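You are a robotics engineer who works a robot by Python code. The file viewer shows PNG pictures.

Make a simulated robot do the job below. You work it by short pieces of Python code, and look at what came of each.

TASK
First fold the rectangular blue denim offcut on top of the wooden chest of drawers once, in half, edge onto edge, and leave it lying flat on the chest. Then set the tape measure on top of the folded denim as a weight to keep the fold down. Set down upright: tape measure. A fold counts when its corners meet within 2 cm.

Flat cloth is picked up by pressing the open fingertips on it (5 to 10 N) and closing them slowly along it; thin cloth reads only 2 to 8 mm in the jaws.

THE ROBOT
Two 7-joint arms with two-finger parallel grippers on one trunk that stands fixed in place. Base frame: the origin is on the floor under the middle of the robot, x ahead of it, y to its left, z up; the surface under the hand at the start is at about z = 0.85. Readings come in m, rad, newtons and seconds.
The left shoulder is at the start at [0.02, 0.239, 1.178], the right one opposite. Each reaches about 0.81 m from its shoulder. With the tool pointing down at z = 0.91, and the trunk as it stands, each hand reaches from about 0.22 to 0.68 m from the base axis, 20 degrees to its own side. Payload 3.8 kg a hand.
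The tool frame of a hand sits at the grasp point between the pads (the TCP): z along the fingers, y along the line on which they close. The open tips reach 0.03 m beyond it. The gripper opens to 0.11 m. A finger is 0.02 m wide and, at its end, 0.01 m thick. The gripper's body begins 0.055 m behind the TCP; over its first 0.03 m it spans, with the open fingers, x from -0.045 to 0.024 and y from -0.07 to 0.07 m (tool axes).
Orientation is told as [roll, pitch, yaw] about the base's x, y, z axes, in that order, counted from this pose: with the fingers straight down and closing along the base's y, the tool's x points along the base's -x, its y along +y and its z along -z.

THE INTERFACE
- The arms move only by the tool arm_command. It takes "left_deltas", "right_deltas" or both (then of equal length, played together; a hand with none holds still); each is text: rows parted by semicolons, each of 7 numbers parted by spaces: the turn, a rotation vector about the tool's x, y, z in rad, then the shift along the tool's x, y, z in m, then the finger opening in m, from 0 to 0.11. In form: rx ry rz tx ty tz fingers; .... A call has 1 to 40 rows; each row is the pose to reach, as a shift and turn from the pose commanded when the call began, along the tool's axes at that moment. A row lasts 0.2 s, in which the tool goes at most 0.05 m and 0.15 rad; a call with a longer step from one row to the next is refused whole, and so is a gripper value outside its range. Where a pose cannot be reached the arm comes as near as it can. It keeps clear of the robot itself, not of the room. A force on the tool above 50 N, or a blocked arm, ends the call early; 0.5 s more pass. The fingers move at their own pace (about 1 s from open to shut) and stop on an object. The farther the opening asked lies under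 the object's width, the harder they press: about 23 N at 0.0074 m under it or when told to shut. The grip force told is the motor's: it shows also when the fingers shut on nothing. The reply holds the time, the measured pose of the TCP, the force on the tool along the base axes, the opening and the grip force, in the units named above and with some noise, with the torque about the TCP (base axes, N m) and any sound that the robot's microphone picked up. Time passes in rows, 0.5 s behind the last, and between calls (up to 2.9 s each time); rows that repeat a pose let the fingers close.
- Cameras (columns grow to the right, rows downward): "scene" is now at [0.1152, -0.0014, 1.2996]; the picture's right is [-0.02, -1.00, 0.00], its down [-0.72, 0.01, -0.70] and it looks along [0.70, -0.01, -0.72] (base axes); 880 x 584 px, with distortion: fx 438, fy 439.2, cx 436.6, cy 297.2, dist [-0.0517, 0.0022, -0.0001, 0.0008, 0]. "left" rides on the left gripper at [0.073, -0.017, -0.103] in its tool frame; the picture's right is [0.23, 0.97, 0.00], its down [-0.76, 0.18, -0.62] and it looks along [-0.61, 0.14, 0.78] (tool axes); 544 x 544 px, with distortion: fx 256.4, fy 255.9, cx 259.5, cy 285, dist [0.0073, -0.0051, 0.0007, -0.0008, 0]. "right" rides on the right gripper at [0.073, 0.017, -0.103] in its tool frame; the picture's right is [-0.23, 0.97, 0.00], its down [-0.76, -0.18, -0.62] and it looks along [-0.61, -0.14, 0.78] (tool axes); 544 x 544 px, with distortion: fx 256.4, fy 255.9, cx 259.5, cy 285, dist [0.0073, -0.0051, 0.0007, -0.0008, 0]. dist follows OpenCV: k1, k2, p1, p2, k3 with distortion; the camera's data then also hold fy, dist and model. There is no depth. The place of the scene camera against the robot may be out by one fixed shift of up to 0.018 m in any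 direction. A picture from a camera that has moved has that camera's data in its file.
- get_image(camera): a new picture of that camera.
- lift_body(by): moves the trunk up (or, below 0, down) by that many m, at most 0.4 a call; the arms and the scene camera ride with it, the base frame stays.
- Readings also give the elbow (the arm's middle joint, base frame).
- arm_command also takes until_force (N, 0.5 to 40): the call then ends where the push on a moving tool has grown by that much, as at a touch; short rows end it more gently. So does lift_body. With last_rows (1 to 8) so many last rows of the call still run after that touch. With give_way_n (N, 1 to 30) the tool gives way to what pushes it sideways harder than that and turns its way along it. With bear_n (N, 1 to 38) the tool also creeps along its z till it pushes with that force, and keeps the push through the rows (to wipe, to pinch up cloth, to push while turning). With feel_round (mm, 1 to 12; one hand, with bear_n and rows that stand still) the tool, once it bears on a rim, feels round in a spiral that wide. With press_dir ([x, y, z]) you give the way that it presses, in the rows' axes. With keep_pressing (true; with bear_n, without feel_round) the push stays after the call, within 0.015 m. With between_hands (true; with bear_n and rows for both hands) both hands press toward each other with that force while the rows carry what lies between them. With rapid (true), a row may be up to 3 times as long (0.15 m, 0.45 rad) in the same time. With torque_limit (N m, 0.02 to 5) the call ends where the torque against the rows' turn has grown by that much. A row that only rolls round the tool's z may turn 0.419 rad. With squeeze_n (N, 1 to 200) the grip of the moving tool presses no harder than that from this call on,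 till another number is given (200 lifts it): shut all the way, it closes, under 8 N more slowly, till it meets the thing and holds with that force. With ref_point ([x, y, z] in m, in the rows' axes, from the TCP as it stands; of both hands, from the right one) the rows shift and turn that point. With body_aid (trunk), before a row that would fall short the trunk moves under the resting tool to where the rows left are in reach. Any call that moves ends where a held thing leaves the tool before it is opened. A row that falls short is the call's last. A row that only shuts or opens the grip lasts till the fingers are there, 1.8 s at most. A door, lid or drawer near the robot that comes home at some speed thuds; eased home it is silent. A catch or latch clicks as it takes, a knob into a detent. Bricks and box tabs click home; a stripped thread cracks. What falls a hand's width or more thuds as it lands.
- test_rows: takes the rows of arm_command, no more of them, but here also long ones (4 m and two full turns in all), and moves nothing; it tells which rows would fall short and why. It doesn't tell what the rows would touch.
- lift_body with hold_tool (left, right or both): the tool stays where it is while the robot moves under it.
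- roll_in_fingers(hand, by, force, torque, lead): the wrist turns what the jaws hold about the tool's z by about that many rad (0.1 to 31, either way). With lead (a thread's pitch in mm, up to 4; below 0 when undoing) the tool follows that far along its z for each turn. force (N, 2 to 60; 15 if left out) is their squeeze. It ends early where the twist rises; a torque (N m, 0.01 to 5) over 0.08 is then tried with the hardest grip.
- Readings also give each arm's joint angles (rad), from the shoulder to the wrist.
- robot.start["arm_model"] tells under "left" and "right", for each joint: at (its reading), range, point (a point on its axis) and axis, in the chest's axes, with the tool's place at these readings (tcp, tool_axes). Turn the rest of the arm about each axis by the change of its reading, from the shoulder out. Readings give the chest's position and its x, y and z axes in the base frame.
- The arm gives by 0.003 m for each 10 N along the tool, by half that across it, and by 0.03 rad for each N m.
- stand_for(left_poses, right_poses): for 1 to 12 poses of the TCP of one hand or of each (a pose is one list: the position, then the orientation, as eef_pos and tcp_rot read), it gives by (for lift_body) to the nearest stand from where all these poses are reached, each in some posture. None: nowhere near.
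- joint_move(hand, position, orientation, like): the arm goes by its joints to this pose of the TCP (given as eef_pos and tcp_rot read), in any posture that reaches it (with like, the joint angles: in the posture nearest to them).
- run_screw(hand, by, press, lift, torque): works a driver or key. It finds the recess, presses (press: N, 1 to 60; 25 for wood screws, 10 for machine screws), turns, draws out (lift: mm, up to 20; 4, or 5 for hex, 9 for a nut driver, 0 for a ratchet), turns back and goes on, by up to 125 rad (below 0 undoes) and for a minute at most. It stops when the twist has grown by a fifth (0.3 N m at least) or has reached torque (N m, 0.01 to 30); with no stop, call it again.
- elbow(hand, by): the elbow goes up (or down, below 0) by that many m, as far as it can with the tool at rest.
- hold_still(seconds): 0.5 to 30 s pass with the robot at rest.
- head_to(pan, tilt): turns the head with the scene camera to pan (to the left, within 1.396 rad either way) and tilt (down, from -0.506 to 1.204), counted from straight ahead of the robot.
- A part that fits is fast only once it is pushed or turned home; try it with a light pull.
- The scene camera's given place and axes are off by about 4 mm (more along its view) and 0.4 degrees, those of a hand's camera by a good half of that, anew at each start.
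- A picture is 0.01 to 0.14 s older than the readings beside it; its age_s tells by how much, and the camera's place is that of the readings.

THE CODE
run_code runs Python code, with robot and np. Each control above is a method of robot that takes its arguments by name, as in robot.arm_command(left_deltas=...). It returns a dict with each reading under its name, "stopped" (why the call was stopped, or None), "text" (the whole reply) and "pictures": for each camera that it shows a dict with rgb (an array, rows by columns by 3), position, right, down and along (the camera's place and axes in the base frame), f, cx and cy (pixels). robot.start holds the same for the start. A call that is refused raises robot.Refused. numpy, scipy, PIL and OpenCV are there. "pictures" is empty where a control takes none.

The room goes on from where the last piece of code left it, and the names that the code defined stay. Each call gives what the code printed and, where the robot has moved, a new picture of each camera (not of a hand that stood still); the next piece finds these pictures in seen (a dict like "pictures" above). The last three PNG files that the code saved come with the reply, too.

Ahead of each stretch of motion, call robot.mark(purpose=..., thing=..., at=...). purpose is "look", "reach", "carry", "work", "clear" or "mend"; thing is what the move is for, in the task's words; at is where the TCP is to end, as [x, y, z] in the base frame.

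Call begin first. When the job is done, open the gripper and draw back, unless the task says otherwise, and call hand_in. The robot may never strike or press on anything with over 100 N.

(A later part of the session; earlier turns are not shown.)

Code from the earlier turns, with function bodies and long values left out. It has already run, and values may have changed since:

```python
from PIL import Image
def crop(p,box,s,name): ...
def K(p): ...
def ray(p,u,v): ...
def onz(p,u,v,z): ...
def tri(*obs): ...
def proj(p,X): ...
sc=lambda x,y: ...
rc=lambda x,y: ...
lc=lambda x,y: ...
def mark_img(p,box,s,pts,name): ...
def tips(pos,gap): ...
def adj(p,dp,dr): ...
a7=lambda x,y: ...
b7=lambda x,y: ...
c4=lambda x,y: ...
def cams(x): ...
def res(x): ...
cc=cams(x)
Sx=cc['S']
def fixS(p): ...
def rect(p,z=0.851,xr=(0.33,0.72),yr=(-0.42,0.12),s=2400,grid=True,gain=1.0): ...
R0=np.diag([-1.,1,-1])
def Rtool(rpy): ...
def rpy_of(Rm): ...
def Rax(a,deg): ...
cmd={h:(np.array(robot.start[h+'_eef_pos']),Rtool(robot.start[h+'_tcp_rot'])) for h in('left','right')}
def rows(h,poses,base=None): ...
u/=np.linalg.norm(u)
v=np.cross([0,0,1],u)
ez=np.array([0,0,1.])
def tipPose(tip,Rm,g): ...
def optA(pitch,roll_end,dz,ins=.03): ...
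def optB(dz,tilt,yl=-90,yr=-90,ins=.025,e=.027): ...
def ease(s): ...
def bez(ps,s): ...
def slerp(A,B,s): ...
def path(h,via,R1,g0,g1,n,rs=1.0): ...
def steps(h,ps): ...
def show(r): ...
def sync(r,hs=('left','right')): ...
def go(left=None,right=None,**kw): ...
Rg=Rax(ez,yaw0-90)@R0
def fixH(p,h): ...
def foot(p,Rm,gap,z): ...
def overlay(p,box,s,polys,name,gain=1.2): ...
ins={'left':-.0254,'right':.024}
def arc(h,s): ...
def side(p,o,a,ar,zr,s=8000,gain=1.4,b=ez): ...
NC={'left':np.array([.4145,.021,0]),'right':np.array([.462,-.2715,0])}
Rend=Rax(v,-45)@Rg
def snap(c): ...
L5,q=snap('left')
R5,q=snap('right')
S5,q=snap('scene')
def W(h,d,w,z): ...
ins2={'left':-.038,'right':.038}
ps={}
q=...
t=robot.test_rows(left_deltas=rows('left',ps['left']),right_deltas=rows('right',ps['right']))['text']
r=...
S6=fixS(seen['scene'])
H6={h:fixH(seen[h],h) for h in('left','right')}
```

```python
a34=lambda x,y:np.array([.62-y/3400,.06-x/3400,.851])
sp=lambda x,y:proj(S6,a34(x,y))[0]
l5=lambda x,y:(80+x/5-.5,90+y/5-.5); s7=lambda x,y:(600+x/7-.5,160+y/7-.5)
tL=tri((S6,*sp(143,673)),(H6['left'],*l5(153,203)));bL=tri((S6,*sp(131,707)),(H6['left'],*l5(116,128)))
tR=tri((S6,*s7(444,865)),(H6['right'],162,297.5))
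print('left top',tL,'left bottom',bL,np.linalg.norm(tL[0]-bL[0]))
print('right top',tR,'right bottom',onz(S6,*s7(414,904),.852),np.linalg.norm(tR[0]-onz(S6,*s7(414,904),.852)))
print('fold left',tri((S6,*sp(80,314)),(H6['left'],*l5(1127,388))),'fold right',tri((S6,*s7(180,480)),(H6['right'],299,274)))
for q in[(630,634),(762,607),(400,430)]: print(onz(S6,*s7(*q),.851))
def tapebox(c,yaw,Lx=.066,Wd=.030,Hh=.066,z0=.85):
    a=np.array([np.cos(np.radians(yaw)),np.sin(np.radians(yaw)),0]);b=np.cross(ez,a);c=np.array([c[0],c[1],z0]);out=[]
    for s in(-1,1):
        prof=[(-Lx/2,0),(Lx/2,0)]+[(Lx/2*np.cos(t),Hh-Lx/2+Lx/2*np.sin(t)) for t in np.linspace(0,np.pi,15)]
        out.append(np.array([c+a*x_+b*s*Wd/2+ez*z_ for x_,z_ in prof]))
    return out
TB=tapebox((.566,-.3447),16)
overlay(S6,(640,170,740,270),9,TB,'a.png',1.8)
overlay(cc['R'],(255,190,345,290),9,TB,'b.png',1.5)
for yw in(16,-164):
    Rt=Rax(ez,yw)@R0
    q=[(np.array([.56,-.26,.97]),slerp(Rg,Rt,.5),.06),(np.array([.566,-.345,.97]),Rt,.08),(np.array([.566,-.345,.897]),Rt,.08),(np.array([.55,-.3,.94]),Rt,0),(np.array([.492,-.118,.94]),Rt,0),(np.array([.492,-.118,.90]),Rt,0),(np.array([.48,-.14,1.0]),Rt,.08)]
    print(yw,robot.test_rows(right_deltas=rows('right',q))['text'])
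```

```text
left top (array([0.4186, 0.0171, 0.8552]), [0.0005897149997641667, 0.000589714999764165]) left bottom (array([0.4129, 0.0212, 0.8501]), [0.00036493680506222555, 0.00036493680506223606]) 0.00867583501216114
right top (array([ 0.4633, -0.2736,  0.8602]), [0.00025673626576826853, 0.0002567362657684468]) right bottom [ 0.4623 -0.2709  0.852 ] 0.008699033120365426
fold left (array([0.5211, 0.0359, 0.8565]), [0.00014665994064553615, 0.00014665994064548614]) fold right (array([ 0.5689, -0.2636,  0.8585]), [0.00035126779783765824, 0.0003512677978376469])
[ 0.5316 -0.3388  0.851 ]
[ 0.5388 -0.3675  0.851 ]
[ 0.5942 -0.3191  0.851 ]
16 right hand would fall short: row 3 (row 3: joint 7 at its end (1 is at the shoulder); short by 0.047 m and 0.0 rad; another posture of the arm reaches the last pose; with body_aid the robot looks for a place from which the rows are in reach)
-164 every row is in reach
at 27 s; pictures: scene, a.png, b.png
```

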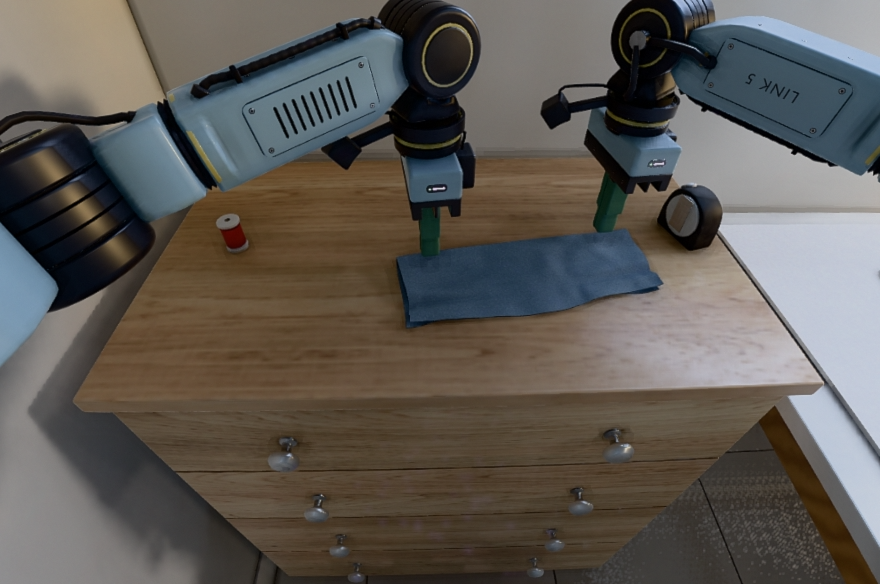

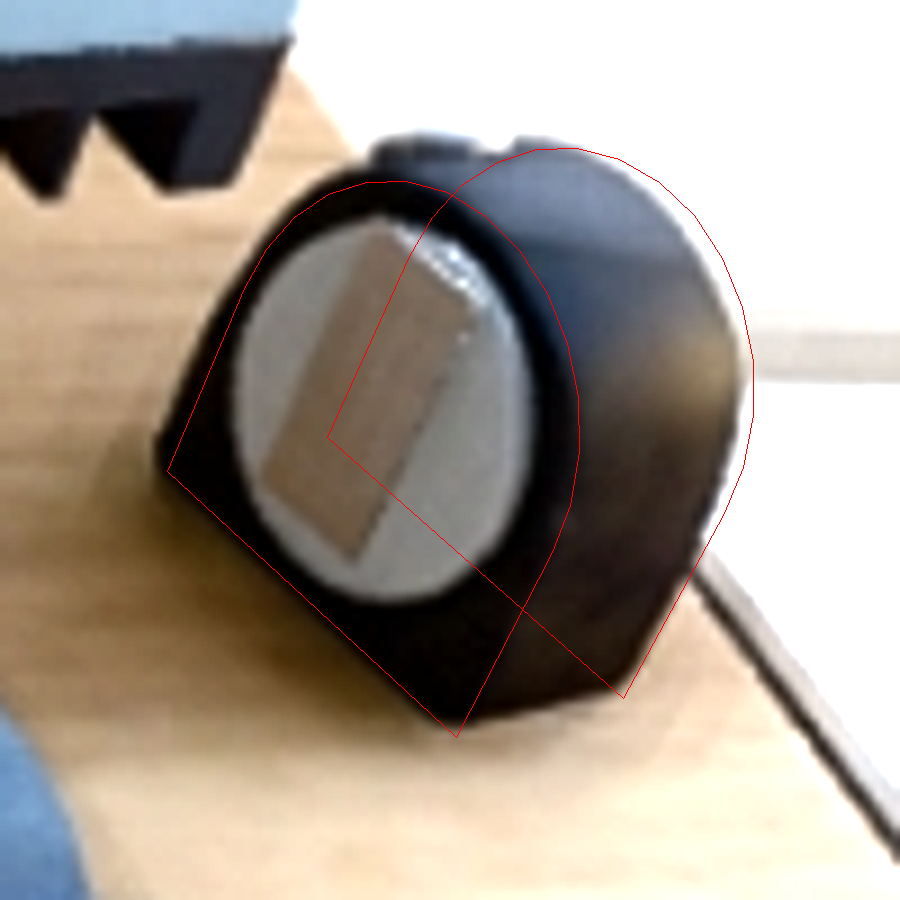

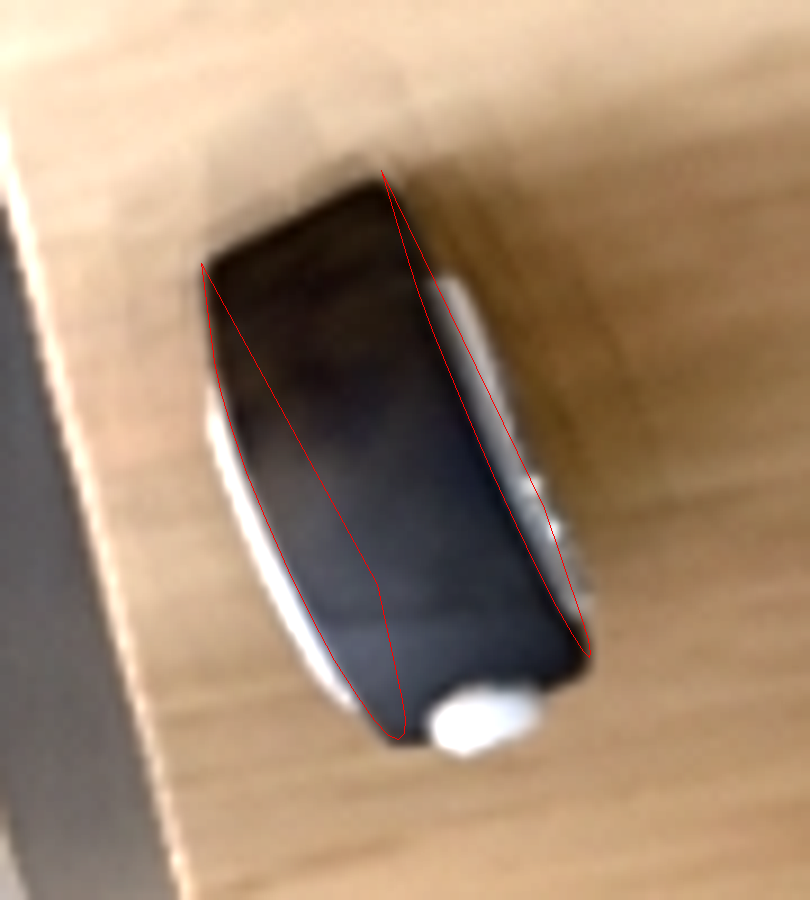

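```python
Rt=Rax(ez,-164)@R0
TC=np.array([.568,-.344,0])
pl=path('left',[cmd['left'][0]+ez*.04,np.array([.525,.11,.965])],Rg,0,.08,15)
pr=path('right',[cmd['right'][0]+ez*.07,np.array([.555,-.27,.99]),TC+ez*.99,TC+ez*.965],Rt,0,.075,15)
for p,Rm,g in pr[::2]: print(p,g)
print(steps('left',pl),steps('right',pr))
t=robot.test_rows(left_deltas=rows('left',pl),right_deltas=rows('right',pr))['text'];print(t)
if 'every row is in reach' in t:
    robot.mark(purpose='reach',thing='tape measure',at=list(map(float,pr[-1][0])))
    r=go(pl,pr);show(r)
```

```text
[ 0.5444 -0.2225  0.9155] 0.0075
[ 0.545  -0.2254  0.9373] 0.022500000000000003
[ 0.548  -0.2398  0.963 ] 0.0375
[ 0.554  -0.2693  0.9794] 0.0525
[ 0.5609 -0.3053  0.9835] 0.06749999999999999
[ 0.5659 -0.3324  0.9782] 0.075
[ 0.5678 -0.343   0.9695] 0.075
[ 0.568 -0.344  0.965] 0.075
(np.float64(0.015651546450708903), 1.1653183024067947e-17) (np.float64(0.018803815058553577), 0.14187623961198723)
every row is in reach
t 30.8 stopped None
left [0.5247, 0.1108, 0.9618] [-0.006, 0.0, -1.439] F [-0.3, -0.3, 0.1] T [0.0, -0.04, -0.01] gap 0.0803 0.0 elbow [0.3331, 0.3282, 1.082] [1.487, 0.363, -1.271, 1.33, 1.431, -1.815, -0.501]
right [0.5674, -0.3429, 0.9643] [0.005, -0.005, -2.869] F [0.1, 1.0, 0.6] T [0.02, 0.01, 0.0] gap 0.0752 0.1 elbow [0.2881, -0.4237, 1.0975] [1.527, 0.696, -1.302, 1.094, -1.716, 1.773, 0.108]
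at 31 s; pictures: scene, right, left
```

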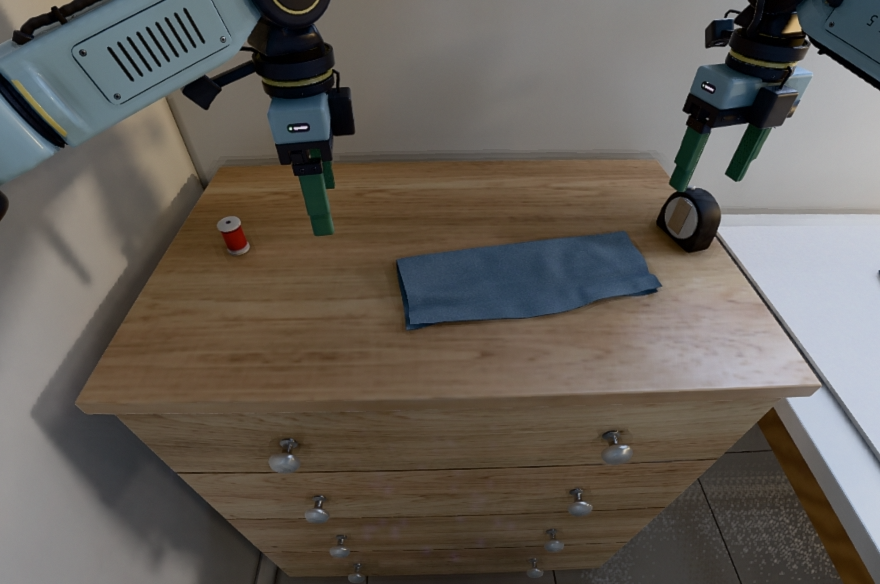

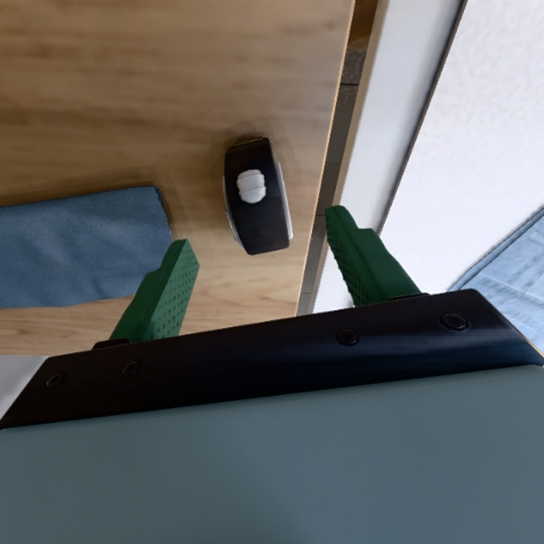

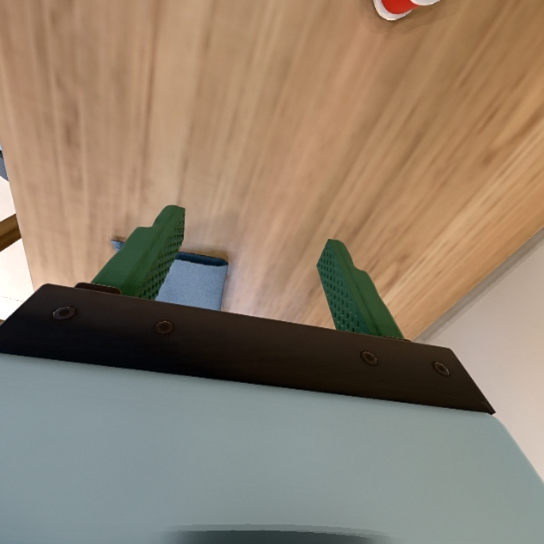

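```python
S7=fixS(seen['scene']);H7={h:fixH(seen[h],h) for h in('left','right')}
TB=tapebox(TC,16,.068,.030,.067)
overlay(H7['right'],(200,120,320,270),7,TB,'a.png',1.9)
Image.fromarray(rect(S7,gain=1.8,xr=(.38,.62),yr=(-.32,.06),s=3400)).save('b.png')
print(r['text'])
```

```text
t: 30.8
left_eef_pos: [0.5247, 0.1108, 0.9618]
left_tcp_rot: [-0.006, 0.0, -1.439]
left_force: [-0.3, -0.3, 0.1]
left_torque: [0.0, -0.04, -0.01]
left_finger_gap: 0.0803
left_gripper_force: 0.0
left_joint angles: [1.487, 0.363, -1.271, 1.33, 1.431, -1.815, -0.501]
left_elbow: [0.3331, 0.3282, 1.082]
right_eef_pos: [0.5674, -0.3429, 0.9643]
right_tcp_rot: [0.005, -0.005, -2.869]
right_force: [0.1, 1.0, 0.6]
right_torque: [0.02, 0.01, 0.0]
right_finger_gap: 0.0752
right_gripper_force: 0.1
right_joint angles: [1.527, 0.696, -1.302, 1.094, -1.716, 1.773, 0.108]
right_elbow: [0.2881, -0.4237, 1.0975]
left joints allow a turn about the tool's z of: [2.443, -3.491]
right joints allow a turn about the tool's z of: [2.967, -2.967]
trunk travel left (down, up): [-0.197, 0.373]
chest position: [-0.0006, 0.0002, 1.1033]
chest axes: [[1.0, 0.0, -0.0001], [0.0, 1.0, -0.0001], [0.0001, 0.0001, 1.0]]
head pan, tilt: [-0.016, 0.798]
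at 31 s; pictures: a.png, b.png
```

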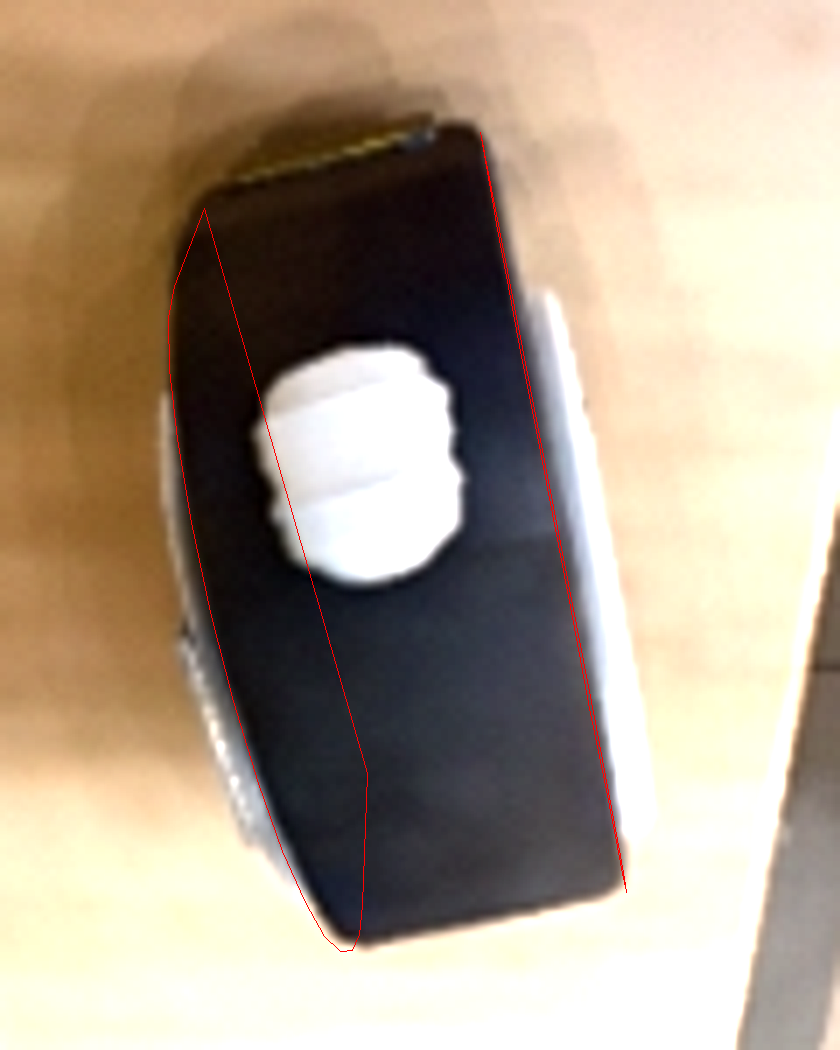

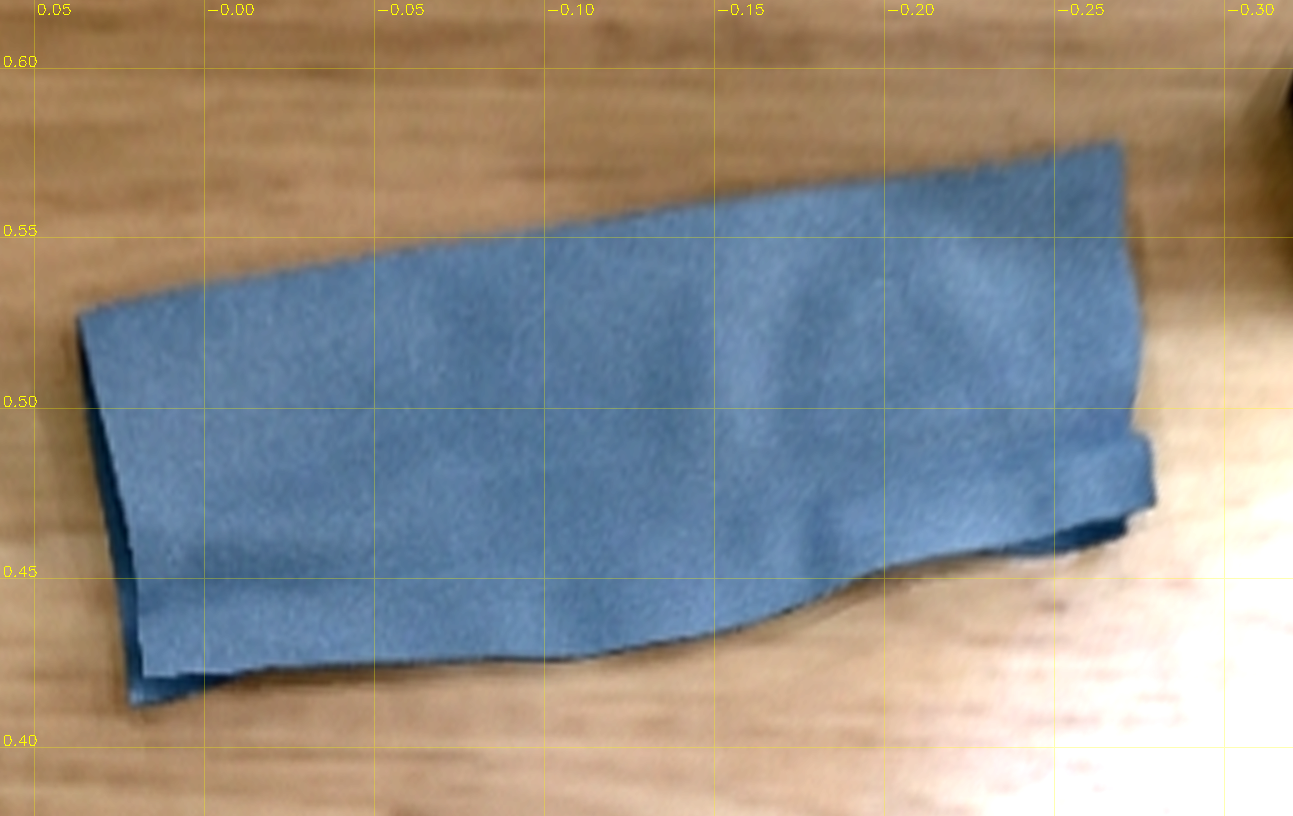

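```python
pg=TC+ez*.897
robot.mark(purpose='reach',thing='tape measure',at=list(map(float,pg)))
pr=path('right',[pg],Rt,.075,.062,7)
pr+=[(pg,Rt,.045),(pg,Rt,0.0)]
r=go(right=pr);show(r)
```

```text
t 33.3 stopped None
left [0.5246, 0.1106, 0.962] [-0.007, 0.002, -1.442] F [-0.3, 0.3, 0.1] T [0.01, 0.0, 0.01] gap 0.0803 0.0 elbow [0.3331, 0.3282, 1.082] [1.487, 0.363, -1.272, 1.33, 1.431, -1.815, -0.501]
right [0.5666, -0.3423, 0.8942] [0.003, -0.005, -2.869] F [-0.2, -0.4, -0.1] T [0.06, 0.03, 0.04] gap 0.0318 23.0 elbow [0.2827, -0.427, 1.0695] [1.412, 0.709, -1.325, 1.114, -1.744, 1.649, 0.112]
at 33 s; pictures: scene, right
```

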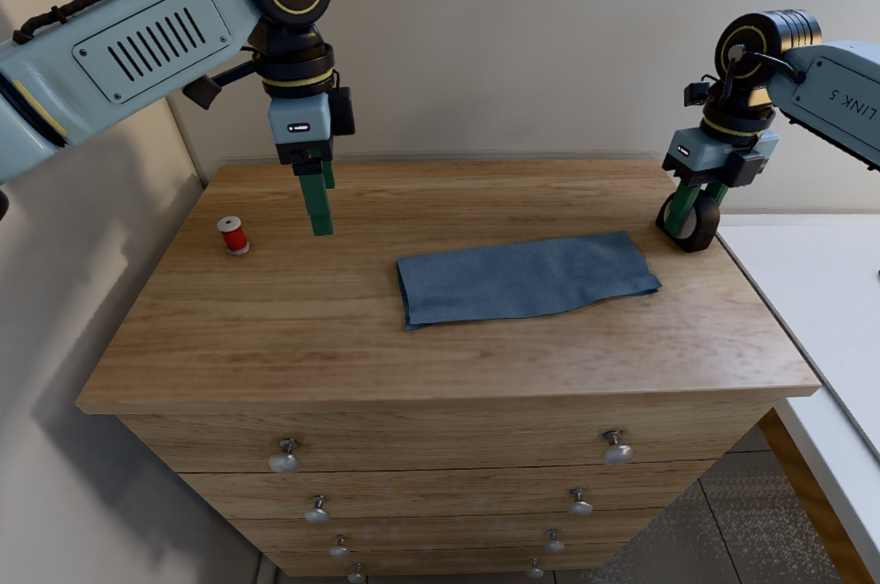

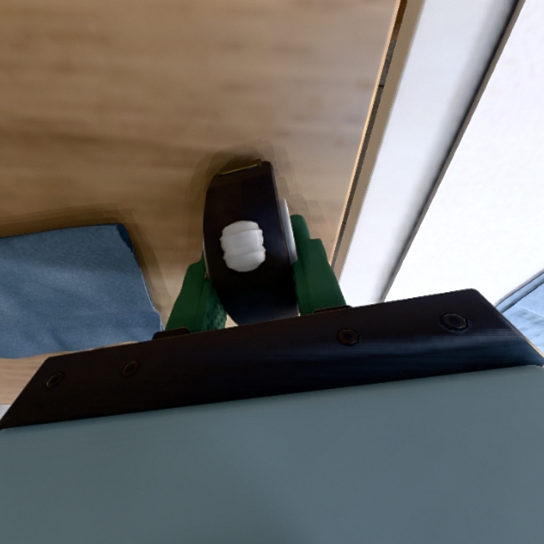

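```python
PL=np.array([.495,-.117,0]);Rp=Rax(ez,-171)@R0
robot.mark(purpose='carry',thing='tape measure',at=list(map(float,PL+ez*.90)))
pr=path('right',[TC+ez*.965,PL+ez*.965,PL+ez*.918],Rp,0,0,15)
print([np.round(p,3).tolist() for p,_,_ in pr[:7]],steps('right',pr))
r=go(right=pr);show(r)
if not r['stopped'] and r['right_finger_gap']>.025:
    pr=[(PL+ez*z,Rp,0) for z in np.arange(.915,.894,-.002)]
    r=go(right=pr,until_force=2.5);print(r['text'])
```

```text
[[0.568, -0.344, 0.9], [0.567, -0.342, 0.906], [0.566, -0.337, 0.916], [0.562, -0.325, 0.927], [0.556, -0.306, 0.937], [0.547, -0.279, 0.944], [0.537, -0.247, 0.949]] (np.float64(0.03563064465889878), 0.012199205053198891)
t 36.8 stopped None
left [0.5248, 0.1106, 0.9619] [-0.007, 0.002, -1.442] F [0.3, 0.0, 0.3] T [0.04, 0.01, 0.01] gap 0.0803 0.1 elbow [0.3331, 0.3282, 1.082] [1.487, 0.363, -1.272, 1.33, 1.431, -1.815, -0.501]
right [0.4973, -0.1147, 0.915] [0.007, -0.006, -2.986] F [-0.3, 0.1, -2.7] T [0.03, 0.01, 0.0] gap 0.0318 23.7 elbow [0.3243, -0.3521, 1.0627] [1.412, 0.447, -1.33, 1.508, -1.724, 1.742, 0.876]
t: 39.4
left_eef_pos: [0.5246, 0.1106, 0.9619]
left_tcp_rot: [-0.007, 0.002, -1.442]
left_force: [-0.2, -0.6, 0.5]
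left_torque: [0.0, 0.0, -0.03]
left_finger_gap: 0.0803
left_gripper_force: 0.1
left_joint angles: [1.487, 0.363, -1.272, 1.33, 1.431, -1.815, -0.501]
left_elbow: [0.3331, 0.3282, 1.082]
right_eef_pos: [0.4947, -0.1163, 0.8974]
right_tcp_rot: [0.005, -0.007, -2.987]
right_force: [-0.4, -0.6, -1.3]
right_torque: [-0.01, -0.02, -0.03]
right_finger_gap: 0.0318
right_gripper_force: 22.8
right_joint angles: [1.384, 0.449, -1.344, 1.506, -1.747, 1.712, 0.871]
right_elbow: [0.32, -0.3508, 1.0521]
right joints allow a turn about the tool's z of: [2.094, -3.84]
trunk travel left (down, up): [-0.199, 0.371]
chest position: [-0.0007, 0.0001, 1.1032]
chest axes: [[1.0, 0.0, 0.0], [0.0, 1.0, 0.0], [0.0, 0.0, 1.0]]
head pan, tilt: [-0.016, 0.798]
stopped in row 11 (right hand): the force on the tool changed by as much as was asked; the commanded pose now lies on the row's line, as far along as the tool got
at 39 s; pictures: scene, right
```

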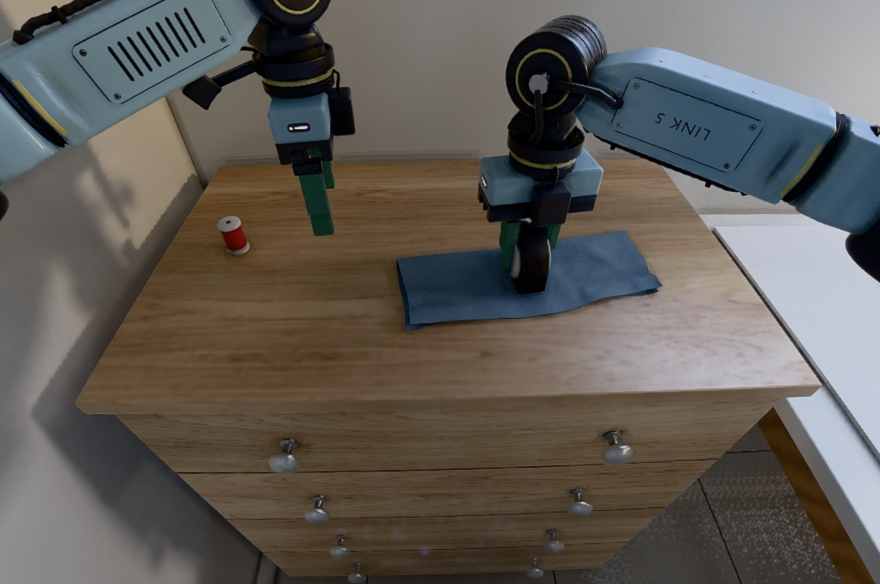

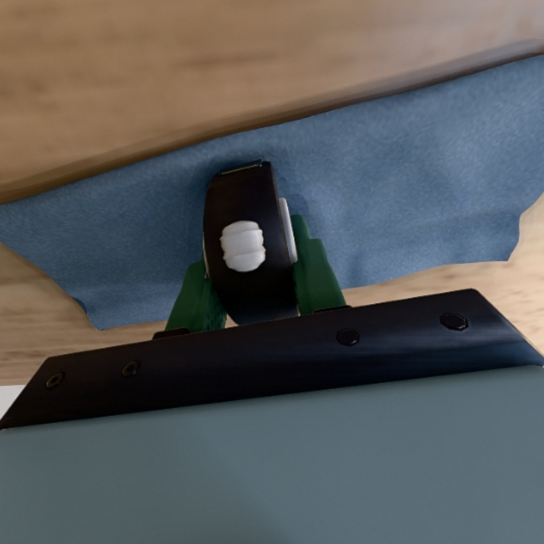

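```python
p0,Rm0=cmd['right']
end=np.array([.50,-.23,1.01])
robot.mark(purpose='clear',thing='tape measure',at=list(map(float,end)))
pr=[(p0,Rm0,.04),(p0,Rm0,.055)]
for i in range(1,13):
    pr.append((bez([p0,p0+ez*.08,p0+ez*.115,end],ease(i/12)),Rm0,min(.085,.055+.01*i)))
print([np.round(p-p0,3).tolist() for p,_,_ in pr[2:9]])
t=robot.test_rows(right_deltas=rows('right',pr))['text'];print(t)
if 'every row is in reach' in t:
    r=go(right=pr);print(r['text'])
```

```text
[[0.0, -0.0, 0.005], [0.0, -0.0, 0.017], [0.0, -0.0, 0.034], [0.0, -0.002, 0.053], [0.0, -0.006, 0.072], [0.001, -0.014, 0.087], [0.001, -0.028, 0.099]]
every row is in reach
t: 43.0
left_eef_pos: [0.5247, 0.1105, 0.9619]
left_tcp_rot: [-0.007, 0.002, -1.442]
left_force: [0.4, -0.4, -0.3]
left_torque: [-0.02, 0.02, -0.02]
left_finger_gap: 0.0803
left_gripper_force: 0.0
left_joint angles: [1.496, 0.363, -1.279, 1.33, 1.44, -1.813, -0.501]
left_elbow: [0.3295, 0.3239, 1.0855]
right_eef_pos: [0.5003, -0.23, 1.0102]
right_tcp_rot: [0.003, -0.007, -2.987]
right_force: [-0.4, 0.5, 0.2]
right_torque: [-0.02, 0.02, 0.01]
right_finger_gap: 0.085
right_gripper_force: 0.0
right_joint angles: [1.681, 0.696, -1.428, 1.513, -1.496, 1.796, 0.675]
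right_elbow: [0.2823, -0.423, 1.1318]
right joints allow a turn about the tool's z of: [2.269, -3.665]
trunk travel left (down, up): [-0.199, 0.371]
chest position: [0.0, -0.0004, 1.1016]
chest axes: [[1.0, 0.0, 0.0], [0.0, 1.0, 0.0], [0.0, 0.0, 1.0]]
head pan, tilt: [-0.016, 0.798]
at 43 s; pictures: scene, right
```

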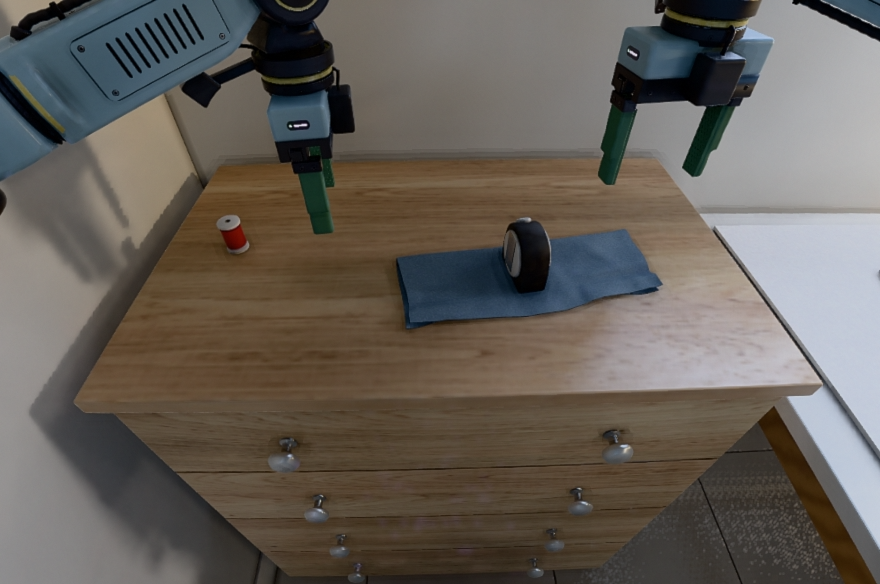

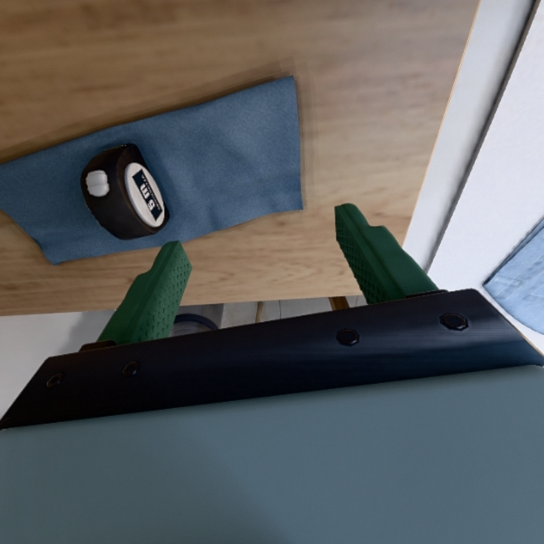

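```python
S8,_=snap('scene');R8,_=snap('right')
Image.fromarray(rect(S8,gain=1.8,xr=(.38,.62),yr=(-.32,.06),s=3400)).save('a.png')
overlay(S8,(385,200,675,340),4,tapebox(PL,9,.068,.030,.067,.854),'b.png',1.8)
print('right top corner',tri((S8,*proj(S8,tR[0])[0]),(R8,302.5,209)),'predicted px',proj(R8,tR[0]))
print('spool',onz(S8,228.5,221.5,.889),onz(Sx,247,268,.889))
```

```text
right top corner (array([ 0.4642, -0.2741,  0.8592]), [0.0002419689919651468, 0.00024196899196511848]) predicted px [[302.3665 210.4149]]
spool [0.5597 0.246  0.889 ] [0.5589 0.2466 0.889 ]
at 43 s; pictures: a.png, b.png
```

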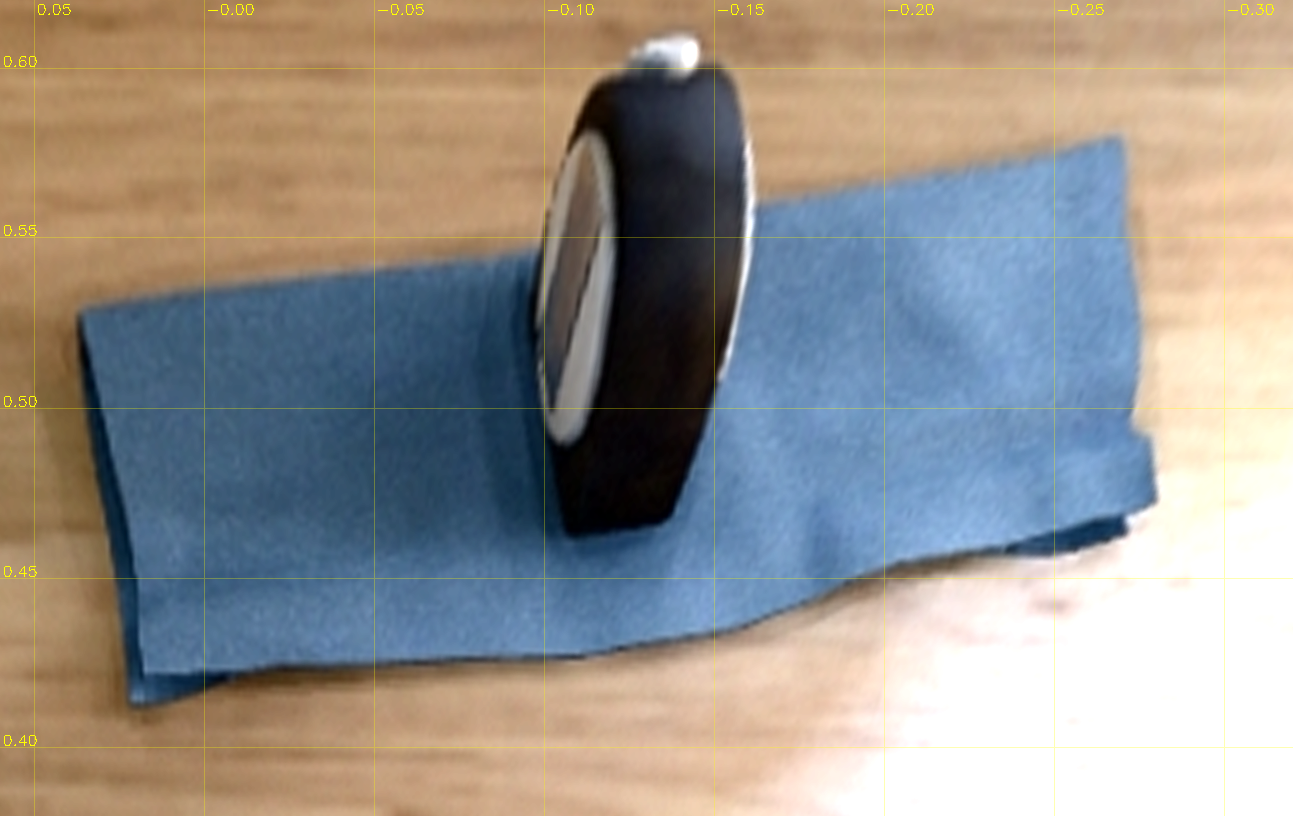

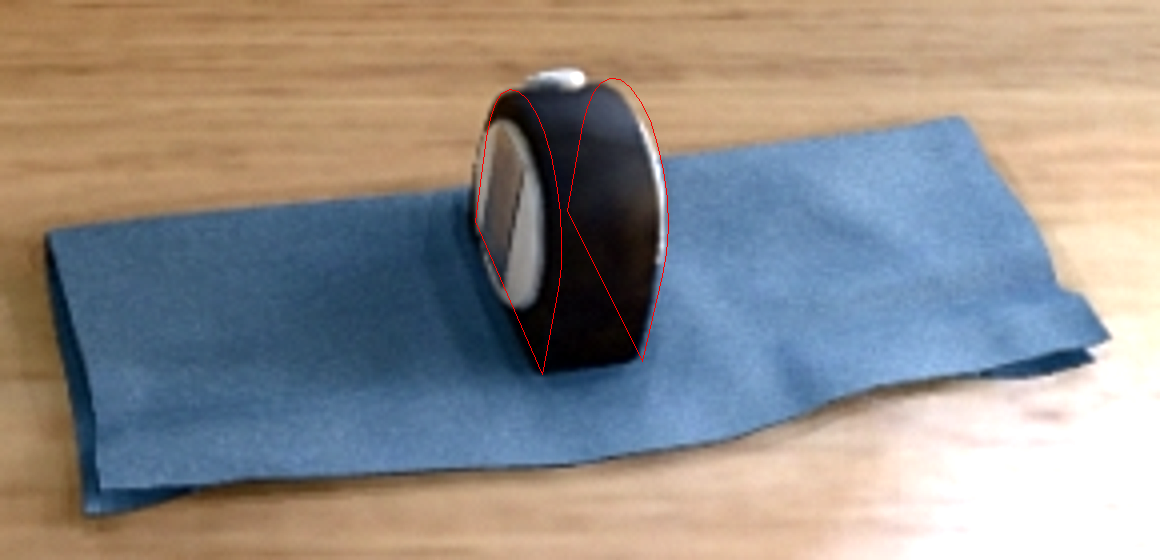

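Request:
hand_in()

```text
Handed in.
```

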